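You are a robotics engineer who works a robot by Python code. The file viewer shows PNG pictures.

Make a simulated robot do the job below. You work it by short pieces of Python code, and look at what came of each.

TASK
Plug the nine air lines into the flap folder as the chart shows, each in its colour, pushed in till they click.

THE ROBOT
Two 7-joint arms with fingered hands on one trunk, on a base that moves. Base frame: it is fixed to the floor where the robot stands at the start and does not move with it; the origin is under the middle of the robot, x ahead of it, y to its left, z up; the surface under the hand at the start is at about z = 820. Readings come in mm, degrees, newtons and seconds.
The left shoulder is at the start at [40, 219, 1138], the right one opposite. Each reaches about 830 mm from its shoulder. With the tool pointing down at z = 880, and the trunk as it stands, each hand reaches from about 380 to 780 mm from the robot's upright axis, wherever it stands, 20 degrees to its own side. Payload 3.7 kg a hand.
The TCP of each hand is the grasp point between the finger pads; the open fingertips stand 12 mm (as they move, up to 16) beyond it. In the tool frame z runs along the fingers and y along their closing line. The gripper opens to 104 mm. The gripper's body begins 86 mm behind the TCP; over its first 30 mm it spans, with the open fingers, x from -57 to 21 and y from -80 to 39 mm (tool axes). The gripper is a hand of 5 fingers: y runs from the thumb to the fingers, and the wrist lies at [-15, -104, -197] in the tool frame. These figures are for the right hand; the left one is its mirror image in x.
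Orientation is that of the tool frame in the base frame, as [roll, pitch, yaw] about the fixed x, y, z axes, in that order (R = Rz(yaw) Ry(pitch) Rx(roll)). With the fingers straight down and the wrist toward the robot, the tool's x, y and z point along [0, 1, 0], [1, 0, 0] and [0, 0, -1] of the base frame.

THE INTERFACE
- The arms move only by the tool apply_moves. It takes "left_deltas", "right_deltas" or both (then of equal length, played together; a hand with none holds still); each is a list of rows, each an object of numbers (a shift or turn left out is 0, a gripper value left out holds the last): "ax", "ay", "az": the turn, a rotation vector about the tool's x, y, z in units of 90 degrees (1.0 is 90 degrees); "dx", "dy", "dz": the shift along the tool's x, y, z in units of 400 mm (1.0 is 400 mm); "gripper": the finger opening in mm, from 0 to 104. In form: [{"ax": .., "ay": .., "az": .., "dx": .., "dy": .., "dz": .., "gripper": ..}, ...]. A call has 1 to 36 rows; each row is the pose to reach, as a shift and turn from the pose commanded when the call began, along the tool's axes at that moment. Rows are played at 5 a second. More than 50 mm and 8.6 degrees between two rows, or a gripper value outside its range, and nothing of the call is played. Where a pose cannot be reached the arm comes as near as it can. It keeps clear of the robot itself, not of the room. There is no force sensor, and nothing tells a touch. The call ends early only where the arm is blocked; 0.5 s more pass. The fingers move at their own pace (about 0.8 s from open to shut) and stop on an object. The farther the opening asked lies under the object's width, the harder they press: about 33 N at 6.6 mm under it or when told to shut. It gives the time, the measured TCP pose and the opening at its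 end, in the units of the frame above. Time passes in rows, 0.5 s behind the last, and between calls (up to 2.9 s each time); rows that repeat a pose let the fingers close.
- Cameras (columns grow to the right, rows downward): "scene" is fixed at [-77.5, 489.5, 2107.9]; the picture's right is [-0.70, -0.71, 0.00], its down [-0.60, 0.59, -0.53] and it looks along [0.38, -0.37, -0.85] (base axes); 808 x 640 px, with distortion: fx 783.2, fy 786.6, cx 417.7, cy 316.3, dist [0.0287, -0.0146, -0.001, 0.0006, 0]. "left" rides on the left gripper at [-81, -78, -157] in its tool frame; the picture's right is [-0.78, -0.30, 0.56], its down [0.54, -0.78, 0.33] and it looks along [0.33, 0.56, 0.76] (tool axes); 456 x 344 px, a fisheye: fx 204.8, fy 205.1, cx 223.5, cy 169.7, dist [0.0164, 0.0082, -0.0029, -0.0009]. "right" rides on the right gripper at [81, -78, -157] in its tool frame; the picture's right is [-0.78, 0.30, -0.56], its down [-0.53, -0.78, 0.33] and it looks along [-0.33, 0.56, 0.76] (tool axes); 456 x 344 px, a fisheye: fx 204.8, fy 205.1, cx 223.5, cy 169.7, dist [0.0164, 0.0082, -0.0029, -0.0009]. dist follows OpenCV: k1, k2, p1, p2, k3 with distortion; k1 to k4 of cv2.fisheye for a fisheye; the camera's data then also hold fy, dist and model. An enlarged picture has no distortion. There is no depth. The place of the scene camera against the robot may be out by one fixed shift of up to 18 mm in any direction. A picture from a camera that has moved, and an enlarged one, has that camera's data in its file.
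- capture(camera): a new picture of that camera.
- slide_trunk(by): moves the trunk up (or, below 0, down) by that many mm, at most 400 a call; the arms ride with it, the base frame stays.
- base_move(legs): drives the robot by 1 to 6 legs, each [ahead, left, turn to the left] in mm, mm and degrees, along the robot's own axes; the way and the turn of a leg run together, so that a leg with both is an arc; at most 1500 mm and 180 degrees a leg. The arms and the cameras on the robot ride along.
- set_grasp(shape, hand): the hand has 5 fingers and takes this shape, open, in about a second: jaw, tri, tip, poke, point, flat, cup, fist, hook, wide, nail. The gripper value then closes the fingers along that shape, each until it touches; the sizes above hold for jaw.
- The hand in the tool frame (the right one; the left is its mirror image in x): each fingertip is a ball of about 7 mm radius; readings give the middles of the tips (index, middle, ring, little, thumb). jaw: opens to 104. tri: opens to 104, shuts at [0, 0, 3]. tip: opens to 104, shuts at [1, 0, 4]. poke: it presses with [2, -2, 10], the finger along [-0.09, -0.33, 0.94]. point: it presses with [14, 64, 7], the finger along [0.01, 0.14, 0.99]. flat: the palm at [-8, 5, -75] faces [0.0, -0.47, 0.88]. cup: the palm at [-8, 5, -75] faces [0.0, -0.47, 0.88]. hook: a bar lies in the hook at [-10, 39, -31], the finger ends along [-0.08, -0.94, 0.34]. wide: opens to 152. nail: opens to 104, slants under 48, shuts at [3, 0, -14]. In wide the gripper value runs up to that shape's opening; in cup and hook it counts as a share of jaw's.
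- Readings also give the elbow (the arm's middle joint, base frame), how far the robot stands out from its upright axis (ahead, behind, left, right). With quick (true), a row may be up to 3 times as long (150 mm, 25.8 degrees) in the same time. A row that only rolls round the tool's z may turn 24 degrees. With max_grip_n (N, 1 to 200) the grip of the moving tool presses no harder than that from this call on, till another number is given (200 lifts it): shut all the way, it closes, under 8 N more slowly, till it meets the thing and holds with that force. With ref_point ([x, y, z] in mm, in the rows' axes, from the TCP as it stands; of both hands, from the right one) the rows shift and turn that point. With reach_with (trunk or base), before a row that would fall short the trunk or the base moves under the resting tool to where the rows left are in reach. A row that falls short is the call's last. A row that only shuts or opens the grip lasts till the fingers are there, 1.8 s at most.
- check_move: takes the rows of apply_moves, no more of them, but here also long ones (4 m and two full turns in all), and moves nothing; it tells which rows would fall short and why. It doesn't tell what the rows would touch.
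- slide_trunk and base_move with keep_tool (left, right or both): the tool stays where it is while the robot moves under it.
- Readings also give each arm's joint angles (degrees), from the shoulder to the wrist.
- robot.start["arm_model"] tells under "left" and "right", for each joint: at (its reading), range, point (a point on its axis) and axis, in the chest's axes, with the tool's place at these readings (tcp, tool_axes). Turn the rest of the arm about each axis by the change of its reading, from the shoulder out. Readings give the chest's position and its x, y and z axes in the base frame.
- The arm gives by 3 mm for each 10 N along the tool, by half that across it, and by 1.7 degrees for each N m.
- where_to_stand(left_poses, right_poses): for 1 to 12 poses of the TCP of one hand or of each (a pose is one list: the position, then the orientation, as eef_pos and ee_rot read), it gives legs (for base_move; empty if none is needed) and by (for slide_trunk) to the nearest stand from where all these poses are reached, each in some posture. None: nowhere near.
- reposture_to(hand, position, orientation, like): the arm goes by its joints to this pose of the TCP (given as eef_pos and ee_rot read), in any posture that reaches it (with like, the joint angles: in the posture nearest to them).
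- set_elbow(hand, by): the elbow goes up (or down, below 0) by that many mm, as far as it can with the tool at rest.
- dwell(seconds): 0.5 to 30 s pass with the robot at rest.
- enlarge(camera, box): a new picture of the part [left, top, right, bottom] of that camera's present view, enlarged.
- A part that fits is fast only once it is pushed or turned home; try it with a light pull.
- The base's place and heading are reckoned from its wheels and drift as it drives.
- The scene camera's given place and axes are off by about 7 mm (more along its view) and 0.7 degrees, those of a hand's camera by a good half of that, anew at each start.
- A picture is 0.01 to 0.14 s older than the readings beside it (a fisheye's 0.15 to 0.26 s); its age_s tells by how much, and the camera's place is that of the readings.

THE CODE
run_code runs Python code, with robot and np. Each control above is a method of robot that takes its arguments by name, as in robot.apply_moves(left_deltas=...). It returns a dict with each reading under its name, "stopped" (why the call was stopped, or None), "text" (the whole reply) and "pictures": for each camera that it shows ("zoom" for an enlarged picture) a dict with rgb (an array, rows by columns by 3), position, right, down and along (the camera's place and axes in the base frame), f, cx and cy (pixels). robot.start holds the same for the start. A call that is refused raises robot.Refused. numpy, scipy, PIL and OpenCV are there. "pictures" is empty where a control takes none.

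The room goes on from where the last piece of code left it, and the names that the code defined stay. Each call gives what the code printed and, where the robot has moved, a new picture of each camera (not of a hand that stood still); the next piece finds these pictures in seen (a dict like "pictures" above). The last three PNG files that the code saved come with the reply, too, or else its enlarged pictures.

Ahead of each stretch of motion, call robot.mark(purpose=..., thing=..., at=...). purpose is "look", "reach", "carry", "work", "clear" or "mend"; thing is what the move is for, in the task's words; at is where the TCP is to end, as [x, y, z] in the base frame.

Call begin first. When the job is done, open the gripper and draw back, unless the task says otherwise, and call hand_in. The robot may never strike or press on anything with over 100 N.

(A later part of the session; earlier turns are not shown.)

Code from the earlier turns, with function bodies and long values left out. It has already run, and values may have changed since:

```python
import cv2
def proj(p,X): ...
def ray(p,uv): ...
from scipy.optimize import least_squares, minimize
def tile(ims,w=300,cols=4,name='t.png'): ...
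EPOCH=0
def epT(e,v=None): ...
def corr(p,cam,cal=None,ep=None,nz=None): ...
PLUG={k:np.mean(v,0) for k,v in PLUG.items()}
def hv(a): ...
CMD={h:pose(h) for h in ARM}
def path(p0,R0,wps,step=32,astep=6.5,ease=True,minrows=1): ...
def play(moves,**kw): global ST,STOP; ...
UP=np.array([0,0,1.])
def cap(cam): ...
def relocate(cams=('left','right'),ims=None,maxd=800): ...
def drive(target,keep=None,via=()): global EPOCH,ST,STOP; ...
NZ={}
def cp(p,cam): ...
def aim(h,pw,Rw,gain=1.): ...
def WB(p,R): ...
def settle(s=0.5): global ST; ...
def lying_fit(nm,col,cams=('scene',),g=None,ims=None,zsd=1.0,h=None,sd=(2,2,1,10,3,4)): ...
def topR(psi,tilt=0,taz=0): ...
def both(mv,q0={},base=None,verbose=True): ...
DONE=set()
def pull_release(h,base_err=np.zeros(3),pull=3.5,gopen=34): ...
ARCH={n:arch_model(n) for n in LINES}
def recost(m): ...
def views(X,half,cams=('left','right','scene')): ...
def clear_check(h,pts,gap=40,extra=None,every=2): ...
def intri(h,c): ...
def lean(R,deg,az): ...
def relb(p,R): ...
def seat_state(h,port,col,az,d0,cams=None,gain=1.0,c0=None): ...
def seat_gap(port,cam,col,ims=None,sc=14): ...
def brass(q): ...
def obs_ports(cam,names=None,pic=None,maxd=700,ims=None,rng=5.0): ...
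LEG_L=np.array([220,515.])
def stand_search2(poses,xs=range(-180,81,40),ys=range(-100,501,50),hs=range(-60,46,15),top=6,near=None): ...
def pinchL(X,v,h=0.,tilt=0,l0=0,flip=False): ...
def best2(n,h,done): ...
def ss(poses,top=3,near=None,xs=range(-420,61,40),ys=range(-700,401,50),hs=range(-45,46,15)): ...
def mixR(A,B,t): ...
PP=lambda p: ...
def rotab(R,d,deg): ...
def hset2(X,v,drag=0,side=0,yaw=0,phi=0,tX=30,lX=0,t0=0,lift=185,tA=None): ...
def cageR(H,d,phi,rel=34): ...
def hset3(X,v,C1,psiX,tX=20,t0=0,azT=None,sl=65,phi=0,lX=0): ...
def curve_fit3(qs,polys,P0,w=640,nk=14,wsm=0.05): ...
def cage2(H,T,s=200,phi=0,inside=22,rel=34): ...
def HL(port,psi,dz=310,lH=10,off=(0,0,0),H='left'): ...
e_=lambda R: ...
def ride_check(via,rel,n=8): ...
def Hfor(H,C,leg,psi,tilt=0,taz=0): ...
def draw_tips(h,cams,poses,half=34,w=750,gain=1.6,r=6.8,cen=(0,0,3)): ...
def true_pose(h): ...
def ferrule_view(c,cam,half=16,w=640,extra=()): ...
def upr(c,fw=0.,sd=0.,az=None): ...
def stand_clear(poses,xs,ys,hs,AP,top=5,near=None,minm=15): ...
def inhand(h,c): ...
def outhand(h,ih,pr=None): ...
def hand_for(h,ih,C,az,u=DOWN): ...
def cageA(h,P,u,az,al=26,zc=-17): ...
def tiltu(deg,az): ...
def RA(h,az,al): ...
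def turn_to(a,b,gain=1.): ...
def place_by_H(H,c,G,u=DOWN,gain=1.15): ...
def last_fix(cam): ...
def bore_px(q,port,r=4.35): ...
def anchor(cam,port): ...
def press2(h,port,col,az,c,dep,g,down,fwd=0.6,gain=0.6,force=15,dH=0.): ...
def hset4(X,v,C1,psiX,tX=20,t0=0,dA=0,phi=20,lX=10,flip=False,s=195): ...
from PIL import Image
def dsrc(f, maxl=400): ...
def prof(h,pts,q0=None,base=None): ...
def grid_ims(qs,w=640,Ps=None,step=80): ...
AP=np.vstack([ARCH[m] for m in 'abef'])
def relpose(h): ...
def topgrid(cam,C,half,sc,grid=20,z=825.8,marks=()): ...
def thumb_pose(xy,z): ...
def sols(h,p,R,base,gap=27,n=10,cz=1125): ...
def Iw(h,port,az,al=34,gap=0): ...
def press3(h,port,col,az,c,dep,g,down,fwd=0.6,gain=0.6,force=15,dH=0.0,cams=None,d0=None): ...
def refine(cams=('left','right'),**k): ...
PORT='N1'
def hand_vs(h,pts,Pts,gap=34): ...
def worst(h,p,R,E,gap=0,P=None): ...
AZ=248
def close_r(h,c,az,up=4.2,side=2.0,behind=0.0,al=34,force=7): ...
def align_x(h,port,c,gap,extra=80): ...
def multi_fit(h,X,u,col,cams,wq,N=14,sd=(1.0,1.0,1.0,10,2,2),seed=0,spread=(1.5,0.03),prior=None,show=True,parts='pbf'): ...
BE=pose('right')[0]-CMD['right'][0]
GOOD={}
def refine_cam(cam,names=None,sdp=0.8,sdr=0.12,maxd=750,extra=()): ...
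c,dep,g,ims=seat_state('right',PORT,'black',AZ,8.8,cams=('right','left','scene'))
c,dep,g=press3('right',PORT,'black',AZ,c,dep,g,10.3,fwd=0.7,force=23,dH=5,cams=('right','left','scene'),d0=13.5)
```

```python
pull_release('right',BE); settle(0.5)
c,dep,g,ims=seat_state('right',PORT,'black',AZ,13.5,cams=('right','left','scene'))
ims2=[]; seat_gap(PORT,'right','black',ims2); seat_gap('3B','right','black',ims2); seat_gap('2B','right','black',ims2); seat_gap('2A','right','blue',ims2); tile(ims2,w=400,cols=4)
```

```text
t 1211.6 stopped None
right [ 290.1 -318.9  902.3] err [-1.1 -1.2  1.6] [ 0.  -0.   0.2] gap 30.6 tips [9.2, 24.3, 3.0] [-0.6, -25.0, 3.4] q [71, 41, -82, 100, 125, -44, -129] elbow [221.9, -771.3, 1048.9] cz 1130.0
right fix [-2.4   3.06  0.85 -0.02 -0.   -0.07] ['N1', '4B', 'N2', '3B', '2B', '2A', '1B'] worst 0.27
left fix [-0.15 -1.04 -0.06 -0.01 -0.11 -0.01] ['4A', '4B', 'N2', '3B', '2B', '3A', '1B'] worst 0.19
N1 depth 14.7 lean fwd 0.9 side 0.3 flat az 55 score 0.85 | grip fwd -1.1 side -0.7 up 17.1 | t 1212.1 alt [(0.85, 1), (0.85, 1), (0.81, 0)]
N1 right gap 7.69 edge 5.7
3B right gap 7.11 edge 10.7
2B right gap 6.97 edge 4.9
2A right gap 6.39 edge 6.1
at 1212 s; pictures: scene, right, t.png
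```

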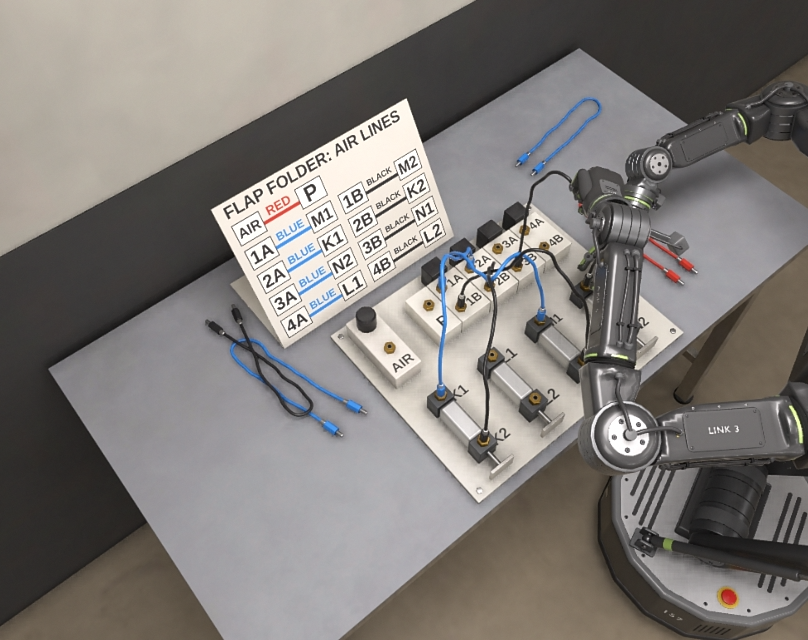

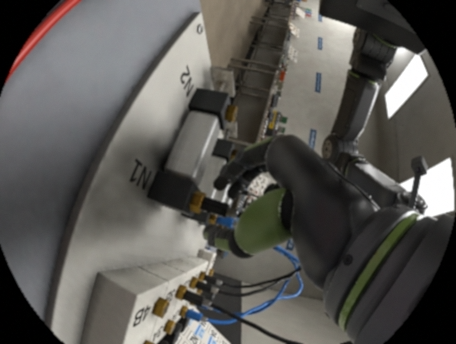

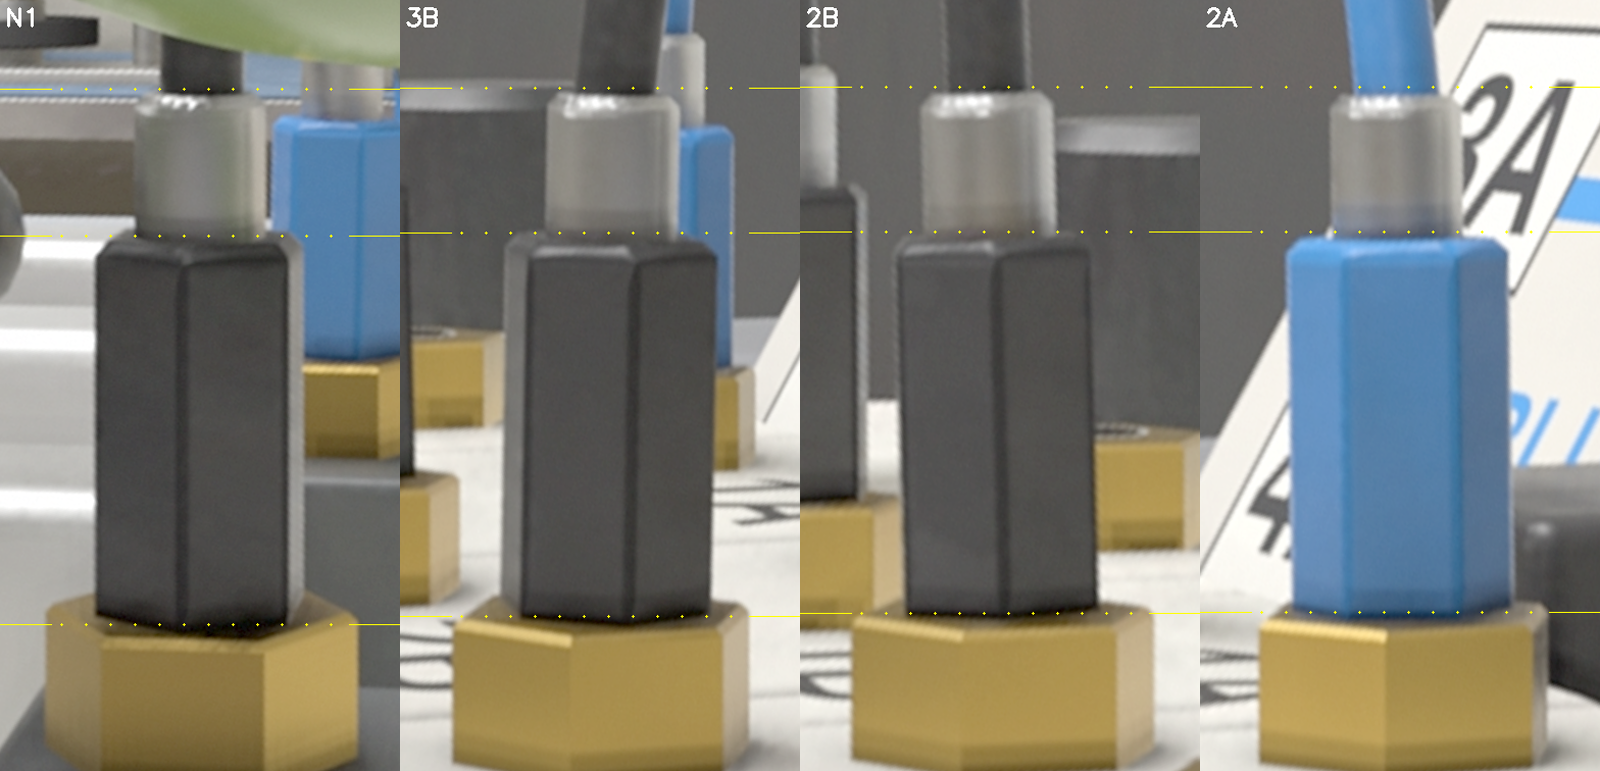

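```python
DONE.add('N1')
ims=[]
for nm,col in [('bLA1','blue'),('bLA2','blue'),('kB1','black'),('kB2','black')]: lying_fit(nm,col,cams=('scene',),ims=ims)
im=topgrid('scene',(560,230),260,2,grid=40)
Image.fromarray(im).save('t.png')
for nm in ('bLA2','bLA1'):
  for flip in (False,True):
    for t0,l0 in ((0,0),(20,0),(-20,0)):
        P_=pinchL('right',PLUG[nm],0,t0,l0,flip)
        print(nm,flip,t0); stand_clear([P_],range(-220,101,40),range(-100,701,50),range(-75,31,15),AP,top=2,minm=10)
```

```text
bLA1 ('scene',) [ 441.5  142.1 -164.7] z 829.5 pitch 0.0 roll 0 score 1.27 next [-0.  0.  0.]
bLA2 ('scene',) [ 439.3  198.7 -171.1] z 829.5 pitch 0.7 roll -0 score 1.24 next [-0.  0.  0.]
kB1 ('scene',) [748.4 218.2   7.6] z 829.5 pitch -0.4 roll 15 score 0.84 next [-0.1  0.2  0. ]
kB2 ('scene',) [742.6 172.5 -19.8] z 829.6 pitch -0.1 roll 18 score 0.79 next [ 0. -0. -0.]
bLA2 False 0
   ((-220, 650, 30), [41], [136])
   ((-220, 700, 30), [48], [136])
bLA2 False 20
   ((-220, 550, 0), [41], [122])
   ((-220, 600, 0), [44], [122])
bLA2 False -20
   ((-180, 650, 30), [43], [156])
   ((-140, 700, 30), [46], [156])
bLA2 True 0
   ((-140, 550, 30), [31], [47])
   ((-100, 550, 15), [33], [39])
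bLA2 True 20
   ((-100, 600, 15), [40], [22])
   ((-100, 600, 0), [39], [24])
bLA2 True -20
   ((60, 100, 30), [37], [29])
   ((20, 100, 30), [46], [-1])
bLA1 False 0
   ((-220, 600, 15), [41], [89])
   ((-220, 600, 30), [42], [89])
bLA1 False 20
   ((-220, 450, 0), [41], [67])
   ((-220, 500, 0), [45], [67])
bLA1 False -20
   ((-180, 600, 30), [42], [117])
   ((-180, 650, 30), [42], [117])
bLA1 True 0
   ((20, -50, 30), [45], [-5])
   ((20, -100, 30), [52], [-7])
bLA1 True 20
   ((-220, 150, 30), [58], [-23])
   ((-220, 200, 30), [56], [-23])
bLA1 True -20
   ((60, 100, 30), [35], [28])
   ((20, 100, 30), [44], [-2])
at 1212 s; pictures: t.png
```

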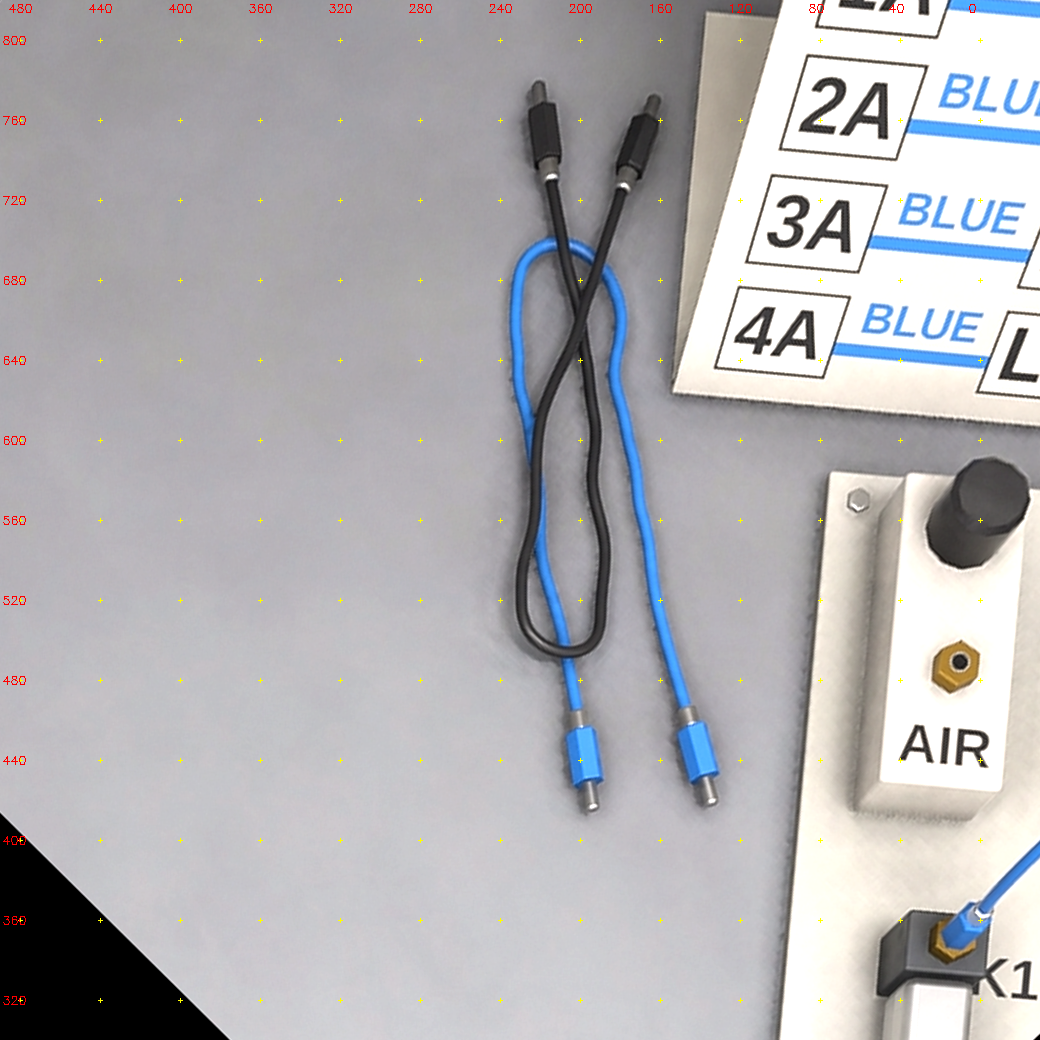

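```python
v=PLUG['bLA2']
for t0 in (10,20):
  for C1,psiX in (((270,330,1065),-45),((270,330,1065),-25),((300,330,1065),-10)):
    S_=hset4('right',v,C1,psiX,t0=t0,dA=-10,phi=10)
    dragP=pinchL('right',np.array([230,320,v[2]-10]),12,t0)
    print(t0,C1,psiX,S_[2][1].round()); stand_clear([S_[0],dragP,S_[1],S_[2]],range(-340,-59,40),range(300,751,50),range(-60,16,15),AP,top=3,minm=10)
```

```text
10 (270, 330, 1065) -45 [387. 425. 923.]
   ((-100, 700, -30), [24, 21, 21, 47], [128, 236, 268, 400])
   ((-140, 750, -15), [25, 24, 22, 20], [128, 236, 268, 400])
   ((-60, 750, -30), [35, 25, 19, 43], [128, 236, 268, 400])
10 (270, 330, 1065) -25 [347. 460. 923.]
   ((-60, 750, -30), [35, 25, 26, 37], [128, 236, 257, 426])
   ((-140, 750, -15), [25, 24, 28, 25], [128, 236, 257, 426])
   ((-100, 750, -15), [45, 21, 21, 25], [128, 236, 257, 426])
10 (300, 330, 1065) -10 [341. 475. 923.]
   ((-60, 750, -30), [35, 25, 39, 33], [128, 236, 251, 414])
   ((-140, 750, -15), [25, 24, 41, 23], [128, 236, 251, 414])
   ((-100, 750, -15), [45, 21, 34, 22], [128, 236, 251, 414])
20 (270, 330, 1065) -45 [387. 425. 923.]
   ((-100, 750, -30), [28, 24, 26, 44], [122, 239, 268, 400])
   ((-60, 700, -45), [21, 21, 26, 26], [122, 239, 268, 400])
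   ((-140, 750, -15), [40, 21, 22, 20], [122, 239, 268, 400])
20 (270, 330, 1065) -25 [347. 460. 923.]
   ((-100, 750, -30), [28, 24, 32, 41], [122, 239, 257, 426])
   ((-140, 750, -15), [40, 21, 28, 25], [122, 239, 257, 426])
   ((-60, 750, -30), [47, 20, 26, 37], [122, 239, 257, 426])
20 (300, 330, 1065) -10 [341. 475. 923.]
   ((-100, 750, -30), [28, 24, 46, 36], [122, 239, 251, 414])
   ((-140, 750, -15), [40, 21, 41, 23], [122, 239, 251, 414])
   ((-60, 750, -30), [47, 20, 39, 33], [122, 239, 251, 414])
at 1212 s; pictures: none, as the robot has not moved
```

```python
pr,Rr=CMD['right']; pl,Rl=CMD['left']
TL=relb([470,170,1240],lean(topR(-20),18,180)); TR=relb([520,-230,1240],lean(topR(-5),22,190))
wl=[(pl-20*Rl[:,2]+UP*25,Rl),(pl-45*Rl[:,2]+UP*85,Rl),TL]
wr=[(pr-55*Rr[:,2],Rr),(pr-100*Rr[:,2]+np.array([10,-30,40]),mixR(Rr,TR[1],0.15)),(np.array([320,-500,1130.]),mixR(Rr,TR[1],0.6)),TR]
ptl=[(pl,Rl)]*3+path(pl,Rl,wl,step=24,astep=6); ptr=path(pr,Rr,wr,step=32,astep=7.5)
Q=both({'left':ptl,'right':ptr}); prof('right',ptr); prof('left',ptl)
```

```text
left 19 rows; min margin 31 end 31 jump 9 q [121, 50, -74, 109, 83, -84, 40] elbow [ -53.   50. 1248.]
right 23 rows; min margin 9 end 35 jump 20 q [126, 55, -86, 106, 74, -80, 59] elbow [ 158. -842. 1250.]
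  arms gap 94 at row 0 spheres [0, 21] end 227
right [ 284. -330.  910.] [  70   44  -80  102  124  -45 -127] [ 214. -782. 1050.] 40 3
right [ 272. -377.  949.] [  73   55  -80  112  128  -43 -123] [ 189. -833. 1077.] 32 6
right [ 269. -418.  993.] [  78   66  -81  121  134  -36 -113] [ 151. -880. 1103.] 23 6
right [ 272. -443. 1028.] [ 83  74 -82 127 133 -28 -98] [ 119. -906. 1120.] 17 8
right [ 282. -463. 1059.] [ 91  79 -86 132 123 -22 -74] [  95. -921. 1134.] 12 14
right [ 295. -480. 1086.] [104  82 -94 134 100 -20 -37] [  81. -928. 1145.] 10 20
right [ 311. -493. 1114.] [ 116   81 -100  135   78  -26    0] [  79. -928. 1158.] 9 17
right [ 327. -505. 1142.] [122  78 -99 134  69 -37  24] [  88. -922. 1173.] 10 10
right [ 346. -516. 1170.] [124  73 -94 130  69 -50  38] [ 105. -908. 1192.] 14 7
right [ 368. -525. 1198.] [125  67 -90 123  71 -63  49] [ 126. -888. 1214.] 21 6
right [ 393. -532. 1226.] [126  59 -87 113  73 -75  56] [ 147. -860. 1238.] 31 6
right [ 407. -535. 1240.] [126  55 -86 106  74 -80  59] [ 158. -842. 1250.] 35 2
left [ 327. -303. 1073.] [ 89  39 -71 108  82 -52  -6] [  30.   25. 1133.] 36 2
left [ 327. -303. 1073.] [ 89  39 -71 108  82 -52  -6] [  30.   25. 1133.] 36 0
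left [ 320. -302. 1108.] [ 94  39 -70 107  87 -55  -6] [  29.   25. 1155.] 37 3
left [ 314. -301. 1154.] [101  38 -70 104  93 -58  -7] [  28.   21. 1185.] 40 3
left [ 308. -299. 1199.] [107  37 -70 100  98 -61  -7] [  25.   15. 1213.] 44 3
left [ 300. -289. 1215.] [109  38 -69 103  90 -65   9] [  19.   16. 1224.] 41 8
left [ 289. -264. 1227.] [112  40 -68 106  86 -71  21] [   6.   22. 1234.] 38 6
left [ 277. -228. 1235.] [116  43 -70 108  84 -77  31] [ -14.   32. 1242.] 36 4
left [ 264. -185. 1239.] [119  48 -72 109  83 -82  38] [ -39.   44. 1247.] 33 3
left [ 257. -161. 1240.] [121  50 -74 109  83 -84  40] [ -53.   50. 1248.] 31 1
at 1212 s; pictures: none, as the robot has not moved
```

```python
wr=[(pr-55*Rr[:,2],Rr),(pr-90*Rr[:,2]+np.array([35,-40,40]),mixR(Rr,TR[1],0.15)),(np.array([375,-500,1130.]),mixR(Rr,TR[1],0.6)),TR]
ptr=path(pr,Rr,wr,step=32,astep=7.5)
wl=[(pl-20*Rl[:,2]+UP*25,Rl),(pl-45*Rl[:,2]+UP*115,mixR(Rl,TL[1],0.15))]
ptl=[(pl,Rl)]*3+path(pl,Rl,wl,step=20,astep=6)
both({'left':ptl,'right':ptr})
robot.mark(purpose='clear',thing='black air line 3B-N1',at=[float(x) for x in ptl[-1][0]])
play({'left':(ptl,[20,40,50]+[50]*(len(ptl)-3)),'right':(ptr,34)}); settle(0.5)
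refine(); QS=views(np.array([380,-270,1020.]),190); Image.fromarray(grid_ims(QS)).save('t.png')
```

```text
left 13 rows; min margin 36 end 46 jump 3 q [110, 35, -68, 98, 94, -65, 2] elbow [  28.    5. 1231.]
right 23 rows; min margin 20 end 35 jump 21 q [126, 55, -86, 106, 74, -80, 59] elbow [ 158. -842. 1250.]
  arms gap 94 at row 0 spheres [0, 21] end 144
t 1217.9 stopped None
left [ 307.5 -299.3 1227.7] err [-0.8 -0.1 -1.2] [ 0.   0.3 -0.1] gap 50.9 tips [-0.2, 31.5, 4.2] [0.0, -32.4, 2.8] q [108, 35, -66, 99, 93, -67, 2] elbow [31.4, 8.0, 1226.4] cz 1131.7
right [ 406.5 -533.6 1242.4] err [-0.6  1.6  2.4] [-0.  -0.1  0. ] gap 32.3 tips [9.2, 24.3, 3.0] [-0.6, -25.0, 3.4] q [124, 54, -83, 106, 73, -82, 59] elbow [164.4, -841.6, 1248.1] cz 1131.7
left fix [ 0.44 -1.86  0.82 -0.11  0.01  0.  ] ['P', '4A', '4B', 'N2', 'N1', 'M1', '3B'] worst 0.19
right fix [ 1.15  0.11 -0.68 -0.04 -0.04  0.12] ['P', '3A', '4A', '4B', '3B', '2B'] worst 0.07
at 1218 s; pictures: scene, right, left, t.png
```

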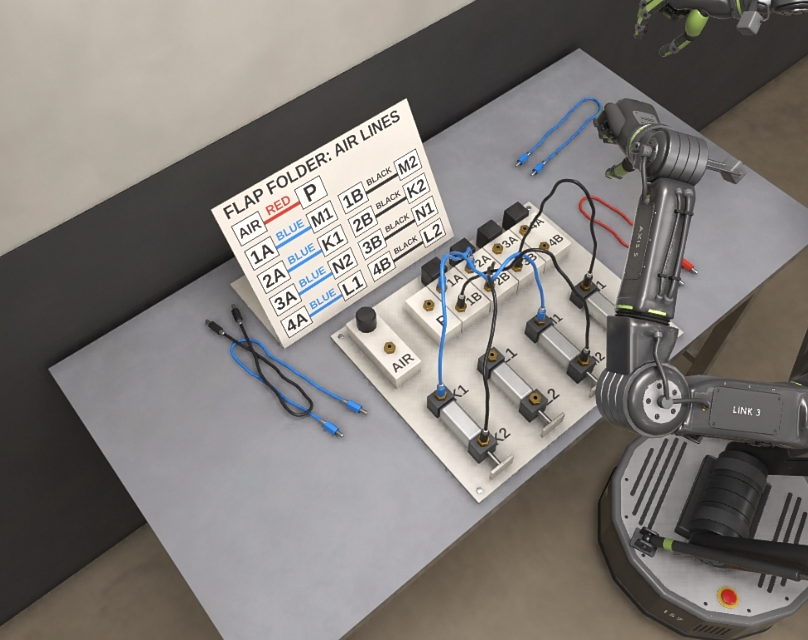

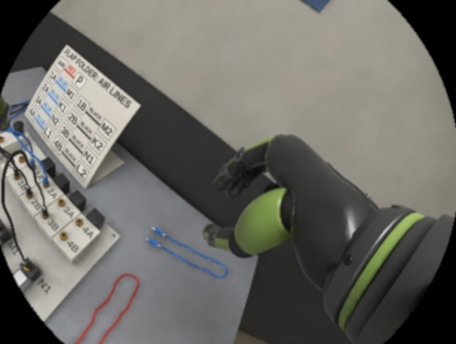

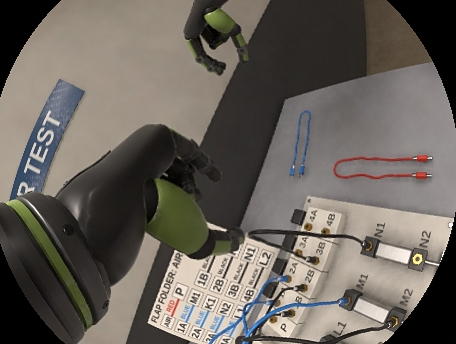

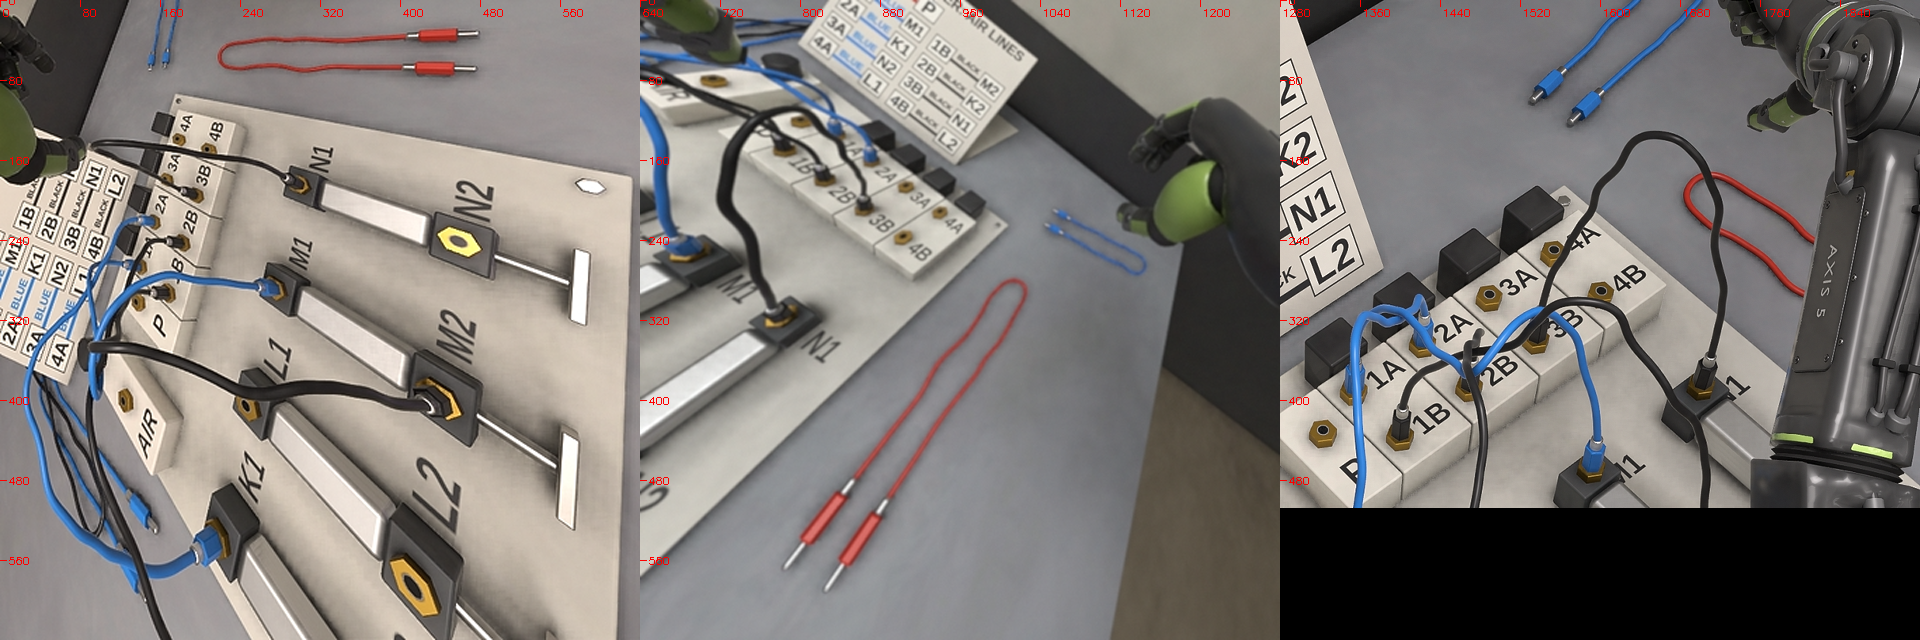

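```python
ph=[[(170,185),(140,170),(110,158),(92,150),(100,144),(140,146),(190,156),(240,160),(270,168),(293,181)],
[(865,205),(862,180),(845,150),(825,120),(795,107),(760,118),(735,150),(725,190),(735,220),(755,250),(760,285),(775,312)],
[(1538,330),(1548,285),(1570,245),(1590,215),(1600,185),(1622,160),(1635,138),(1660,135),(1690,150),(1712,180),(1718,215),(1714,250),(1721,290),(1716,335),(1708,365)]]
ARCH['h']=curve_fit3(QS,ph,ARCH['h'],nk=12,wsm=0.12); recost('h'); print(len(ARCH['h'])*10,ARCH['h'][::4].round().astype(int).tolist())
AP=np.vstack([ARCH[m] for m in 'abefh'])
Image.fromarray(grid_ims(QS,Ps=[ARCH[m] for m in 'abefh'])).save('t.png')
VIA=[(-200,-100,5),(-200,480,-15),(-100,750,-30)]
ride_check(VIA,{h:relpose(h) for h in ('left','right')}); print(relpose('left')[0],relpose('right')[0]); print(LEG_L)
```

```text
rms 1.39
560 [[421, -267, 887], [423, -269, 927], [419, -271, 966], [411, -275, 1005], [404, -281, 1044], [400, -281, 1084], [387, -283, 1122], [358, -292, 1143], [331, -304, 1118], [320, -310, 1080], [317, -315, 1041], [309, -323, 1002], [302, -328, 963], [301, -327, 923]]
(-200, -100, 5) {'left': [87, 90, 91, 83, 89, 98, 111, 123], 'long': [14, 50, 17, 17, 19, 44, 23, 6], 'short': [76, 84, 60, 32, 39, 71, 106, 101], 'right': [248, 214, 181, 149, 120, 97, 84, 85]}
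(-200, 480, -15) {'left': [123, 151, 177, 205, 243, 287, 336, 387], 'long': [6, 33, 58, 112, 168, 225, 283, 338], 'short': [101, 74, 89, 136, 191, 250, 311, 372], 'right': [85, 108, 91, 104, 125, 155, 191, 223]}
(-100, 750, -30) {'left': [387, 404, 421, 439, 457, 476, 496, 516], 'long': [338, 360, 380, 400, 421, 442, 464, 485], 'short': [372, 394, 417, 441, 465, 489, 514, 539], 'right': [223, 234, 247, 262, 278, 296, 315, 335]}
[ 484.65657638   23.45206658 1228.85724683] [ 519.90331766 -229.97445542 1240.        ]
[220. 515.]
at 1218 s; pictures: t.png
```

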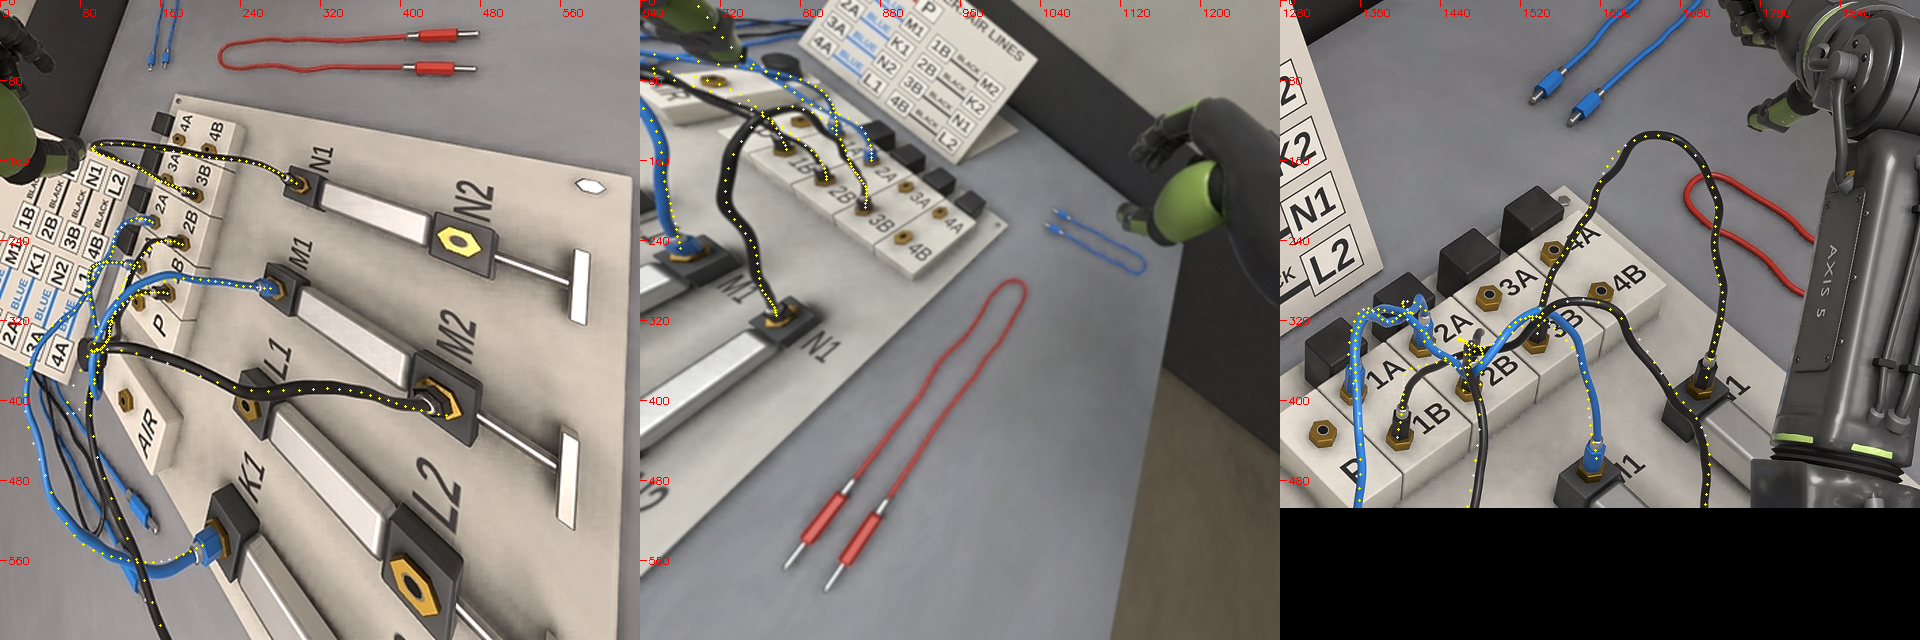

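```python
OFF={}
robot.mark(purpose='reach',thing='blue air line for 3A-N2',at=[439,199,900])
r=robot.set_grasp(shape='tip',hand='right'); ST=r
drive(VIA[1],via=VIA[:1]); relocate()
q=cp(cap('right'),'right'); im=cv2.resize(q['rgb'],None,fx=3,fy=3,interpolation=cv2.INTER_CUBIC)
for z,col in ((0,(255,255,0)),(800,(0,255,0))):
  for a in range(0,360,6):
    P_=np.r_[np.array([-100,750])+420*hv(a)[:2],z]
    if (P_-q['position'])@q['along']>0: cv2.circle(im,tuple((proj(q,P_)[0]*3).astype(int)),2,col,-1)
Image.fromarray(im).save('t.png')
```

```text
legs [[7.6, 365.4, -10.4], [-50.8, 580.7, -20.0]] now [-208.9  471.9  -16.2] stopped None t 1225.2 [('left', [267.0, 360.0, 1229.0]), ('right', [230.0, 109.0, 1244.0])]
drift [ 3.   -6.6   0.56] n [('left', 4), ('right', 4)] rms 0.42
drift [ 3.49 -6.22  0.52] n [('left', 4), ('right', 6)] rms 0.43
at 1225 s; pictures: scene, right, left, t.png
```

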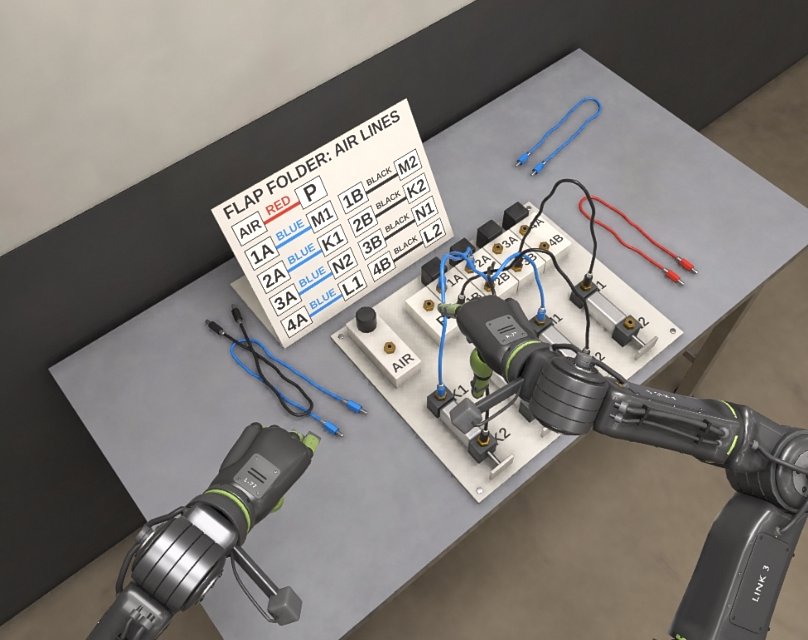

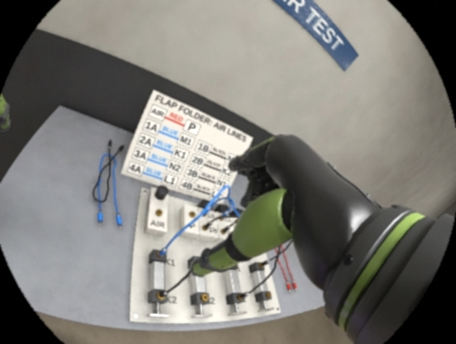

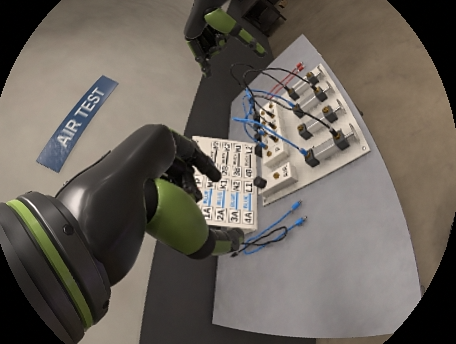

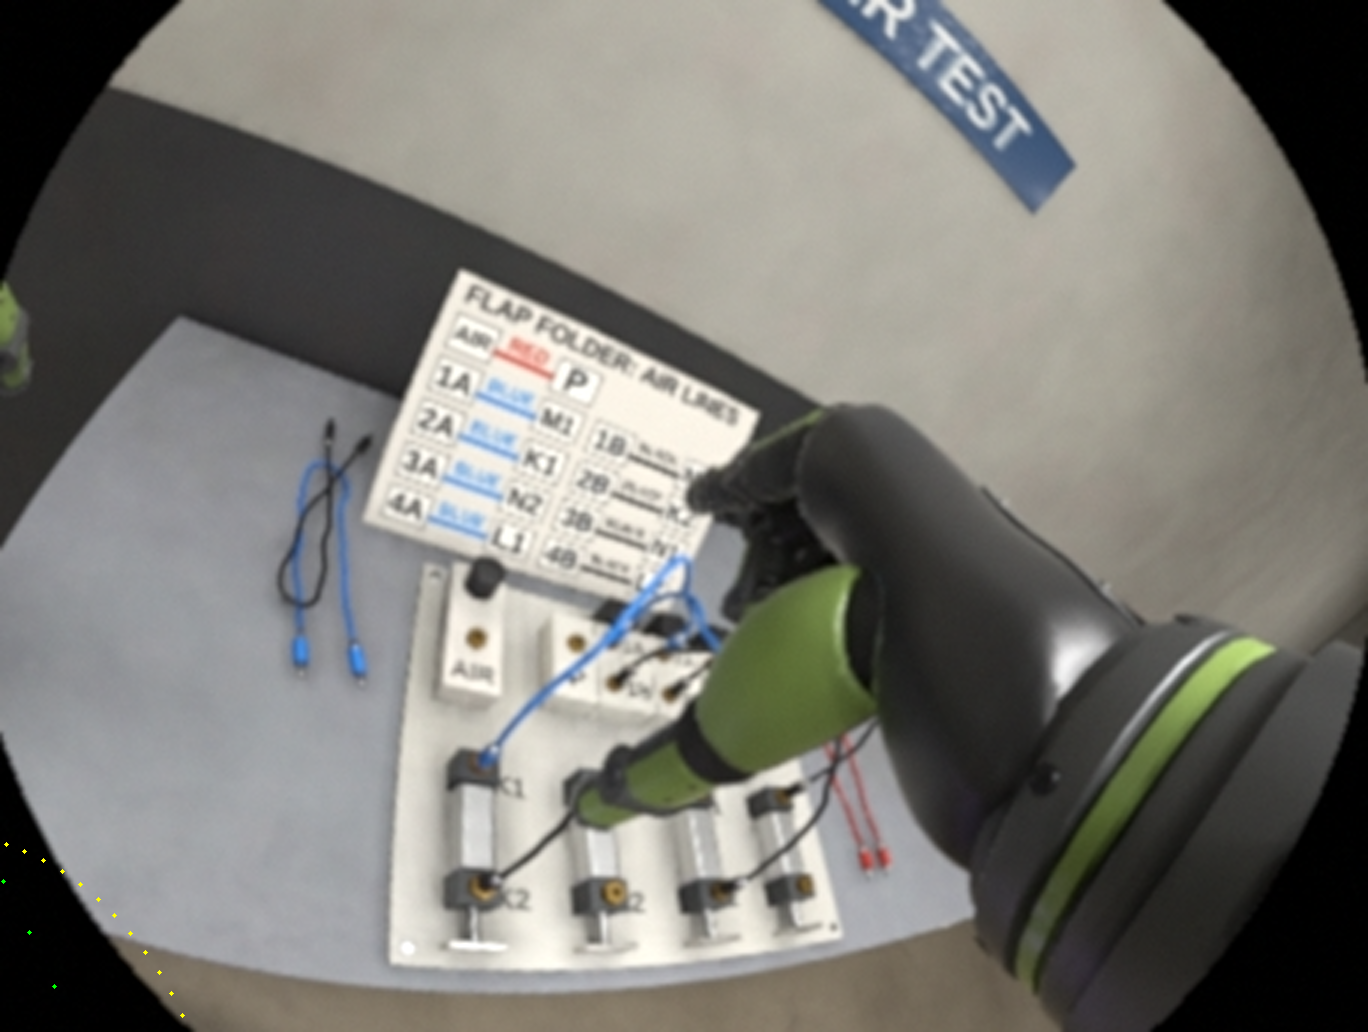

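```python
drive(VIA[2]); relocate()
v=PLUG['bLA2']
PS=hset4('right',v,(290,330,1065),-15,t0=20,dA=-10,phi=10)
_,pw,Rw=pinchL('right',v,28,20); tR=aim('right',pw,Rw); pr,Rr=CMD['right']; pl,Rl=CMD['left']
ptr=path(pr,Rr,[(tR[0]-110*tR[1][:,2]+np.array([-15,10,0]),mixR(Rr,tR[1],0.9)),tR],step=36,astep=7)
_,pH,RH=PS[2]; WL=WB(pH-110*RH[:,2]+np.array([10,110,40]),RH)
ptl=path(pl,Rl,[WL],step=30,astep=6)
both({'left':ptl,'right':ptr}); clear_check('right',ptr,27); print(pH,WL[0]); prof('right',ptr)
```

```text
legs [[-13.3, 303.7, -14.3]] now [-102.9  749.9  -30.5] stopped None t 1227.8 [('left', [327.0, 526.0, 1227.0]), ('right', [230.0, 292.0, 1242.0])]
drift [ 5.57 -2.25  0.42] n [('left', 1), ('right', 3)] rms 0.93
drift [ 5.88 -2.06  0.4 ] n [('left', 1), ('right', 3)] rms 0.94
left 15 rows; min margin 18 end 18 jump 8 q [96, 41, -72, 126, 61, -97, 95] elbow [ 357.  962. 1163.]
right 14 rows; min margin 34 end 34 jump 8 q [78, 18, -82, 46, 42, -63, 96] elbow [  41.  323. 1069.]
  arms gap 132 at row 2 spheres [3, 25] end 259
right (tube, chart/knob, lowest): [(-287, 430, 1170), (-227, 360, 1123), (-173, 294, 1065), (-137, 233, 1005), (-118, 177, 944), (-118, 137, 882), (-121, 121, 849)]
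[343.72047391 471.03774921 922.61595399] [ 342.54707737  608.20017268 1068.85179072]
right [ 239.  283. 1226.] [123  54 -85 106  71 -80  62] [-157.  247. 1244.] 35 3
right [ 269.  255. 1169.] [113  52 -84 103  63 -80  70] [-132.  240. 1215.] 35 5
right [ 300.  231. 1110.] [103  49 -83  97  56 -79  79] [-104.  239. 1186.] 36 5
right [ 331.  213. 1049.] [ 95  43 -83  89  50 -78  86] [ -72.  245. 1157.] 37 5
right [363. 202. 987.] [ 88  36 -82  78  47 -76  93] [ -35.  260. 1128.] 39 6
right [395. 197. 924.] [ 83  28 -82  64  44 -71  96] [   1.  284. 1098.] 44 7
right [422. 195. 871.] [ 78  20 -82  50  42 -65  96] [  34.  314. 1074.] 38 7
at 1228 s; pictures: scene, right, left, 8918_zoom.png, 8919_zoom.png, 8920_zoom.png
```

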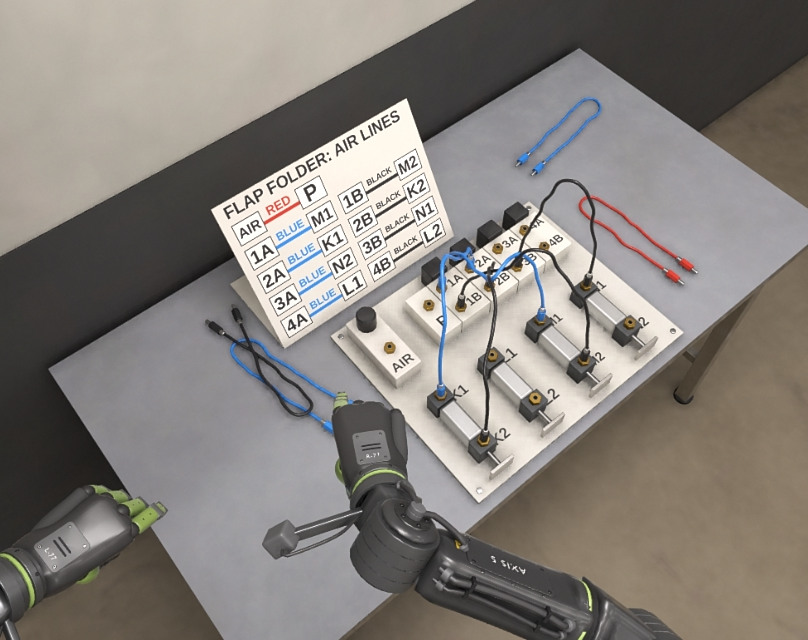

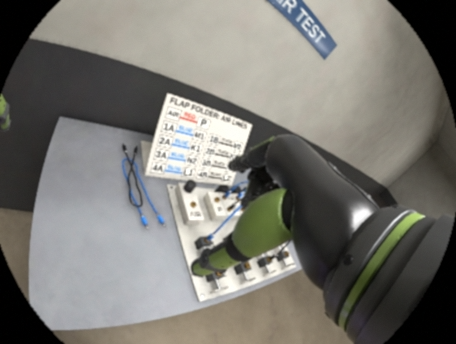

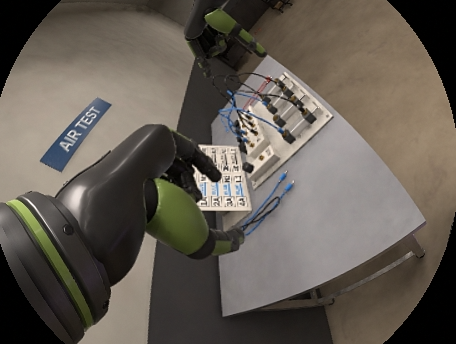

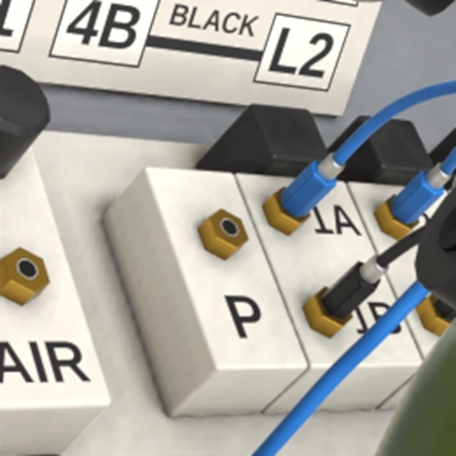

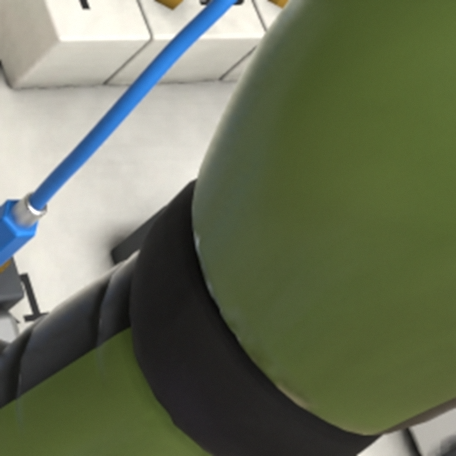

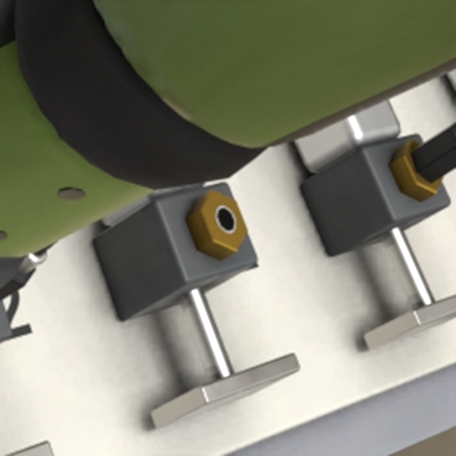

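```python
WL=WB(pH-110*RH[:,2]+np.array([70,100,40]),RH); ptl=path(pl,Rl,[WL],step=30,astep=6.5)
both({'left':ptl,'right':ptr})
robot.mark(purpose='reach',thing='blue air line for 3A-N2',at=[float(x) for x in tR[0]])
play({'left':(ptl,44),'right':(ptr,27)}); settle(0.5)
ims=[]; refine(('right',))
PLUG['bLA2s']=PLUG['bLA2'].copy()
c=lying_fit('bLA2','blue',cams=('right',),ims=ims,h='right',sd=(3,3,0.6,10,2,3),zsd=0.7); lying_fit('bLA1r','blue',cams=('right',),g=PLUG['bLA1'],ims=ims); tile(ims,w=600,cols=2)
```

```text
left 14 rows; min margin 23 end 23 jump 8 q [92, 42, -70, 115, 58, -92, 84] elbow [ 358.  965. 1146.]
right 14 rows; min margin 34 end 34 jump 8 q [78, 18, -82, 46, 42, -63, 96] elbow [  41.  323. 1069.]
  arms gap 140 at row 1 spheres [3, 24] end 260
t 1231.7 stopped None
left [ 403.3  596.9 1069. ] err [ 0.8 -0.9  0.1] [ 0.  -0.   0.1] gap 40.8 tips [-0.7, 28.9, 4.5] [0.1, -29.3, 3.5] q [99, 43, -78, 116, 61, -86, 87] elbow [350.1, 974.7, 1175.5] cz 1132.8
right [429.6 194.1 862.3] err [ 1.9 -0.9  2.7] [-0.5  0.1 -0. ] gap 28.6 tips [0.6, 19.1, 4.2] [-0.1, -22.0, 2.9] q [82, 18, -94, 46, 50, -60, 100] elbow [43.7, 316.7, 1092.4] cz 1132.8
right fix [-0.03  1.89 -0.58  0.11  0.01  0.03] ['AIR', 'L1', 'K1', 'K2', '1B', '1A', 'M1'] worst 0.19
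bLA2 ('right',) [ 439.3  198.6 -171.4] z 829.6 pitch 0.7 roll -1 score 1.23 next [0. 0. 0.]
bLA1r ('right',) [ 441.1  141.9 -168.1] z 829.6 pitch 4.5 roll 1 score 0.75 next [ 0. -0. -0.]
at 1232 s; pictures: scene, right, left, t.png
```

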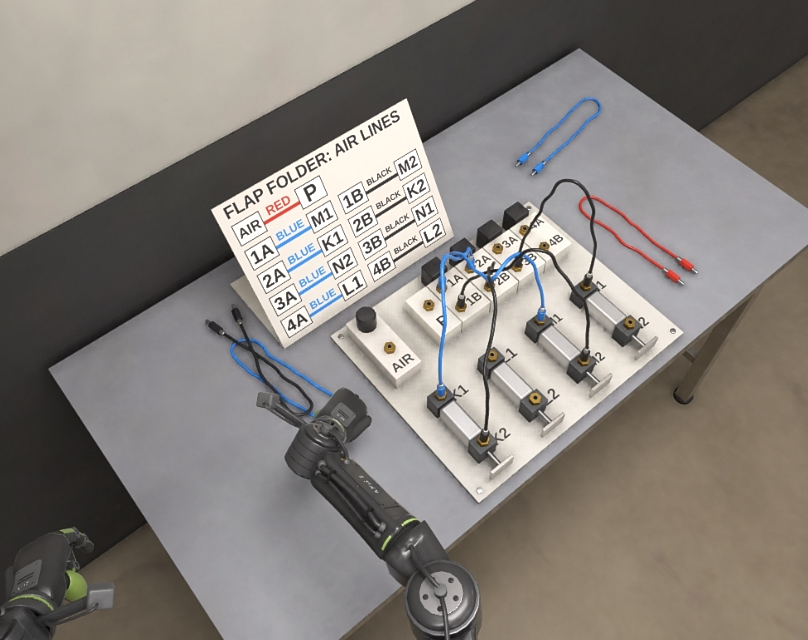

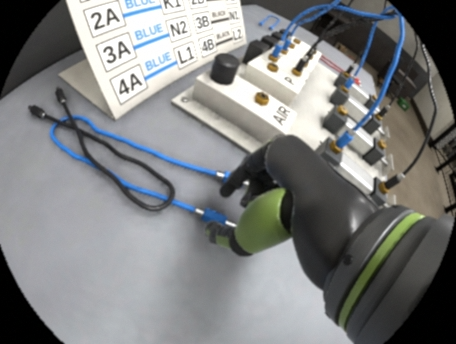

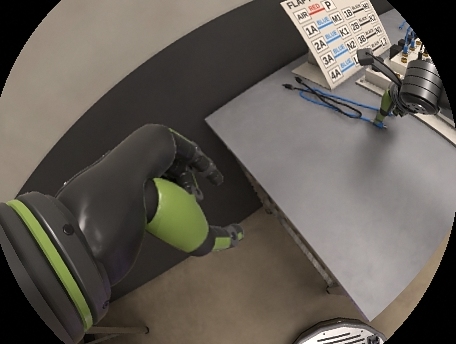

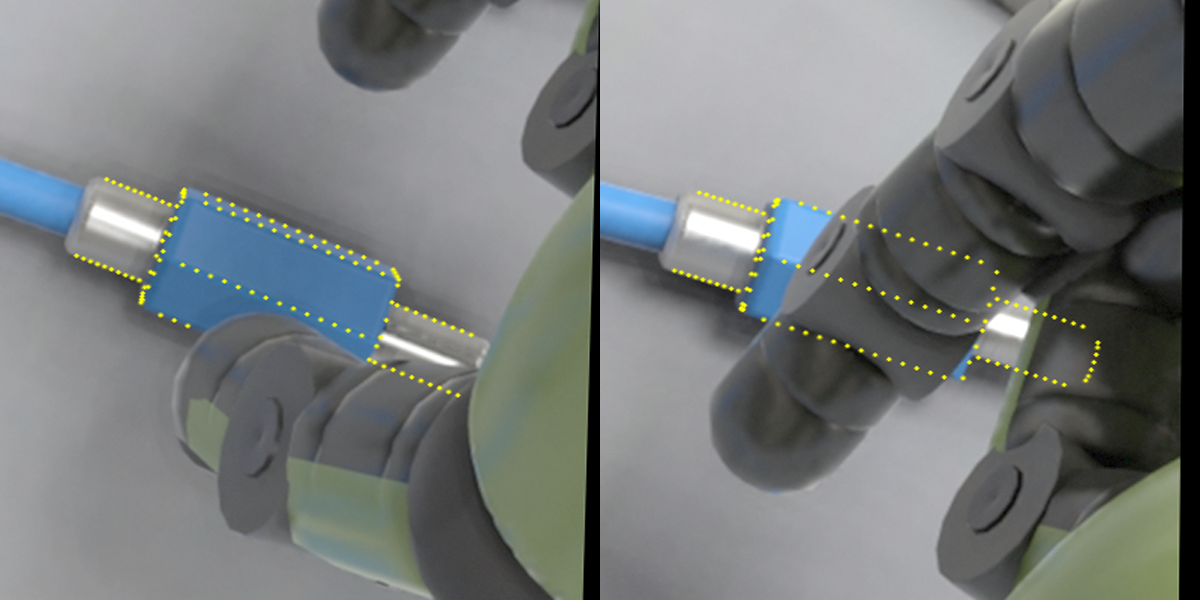

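```python
v=PLUG['bLA2']
_,pw,Rw=pinchL('right',v,-1.2,20)
tg=aim('right',pw,Rw); pts=path(*CMD['right'],[tg],step=12,minrows=4)
both({'right':pts})
robot.mark(purpose='reach',thing='plug of the blue air line for 3A-N2',at=[float(x) for x in tg[0]])
r=play({'right':(pts+[tg],27)}); settle(0.5); refine(('right',)); print(true_pose('right')[0]-pw)
ims=[]
c=lying_fit('bLA2','blue',cams=('right',),ims=ims,h='right',sd=(1.5,1.5,0.6,10,2,3),zsd=0.5)
pt,Rt=true_pose('right'); print('plug in tool',(Rt.T@(c[0]-pt)).round(1),ST['right_fingertips'])
tile(ims,w=600,cols=2)
```

```text
right 5 rows; min margin 31 end 31 jump 2 q [79, 17, -94, 43, 49, -56, 100] elbow [  47.  327. 1074.]
  arms gap 261 at row 0 spheres [0, 23] end 265
t 1233.5 stopped None
right [427.5 193.6 832.3] err [ 1.3 -1.3  3.1] [0.  0.2 0.2] gap 28.7 tips [0.6, 19.1, 4.2] [-0.6, -20.1, 2.3] q [80, 17, -96, 43, 50, -57, 101] elbow [44.7, 325.9, 1078.8] cz 1133.9
right fix [-0.54  2.65 -1.07  0.01 -0.09  0.21] ['AIR', 'L1', 'K1', 'K2', 'P', '1B', '1A'] worst 0.3
[0.05684523 0.87027025 1.85240733]
bLA2 ('right',) [ 439.3  198.6 -171.4] z 829.6 pitch 0.8 roll 0 score 1.40 next [ 0. -0. -0.]
plug in tool [-0.4  0.9  4. ] [[0.6, 19.1, 4.2], [-8.7, -4.0, -46.7], [-25.0, -6.9, -55.0], [-34.9, -7.6, -62.1], [-0.6, -20.1, 2.3]]
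at 1234 s; pictures: scene, right, t.png
```

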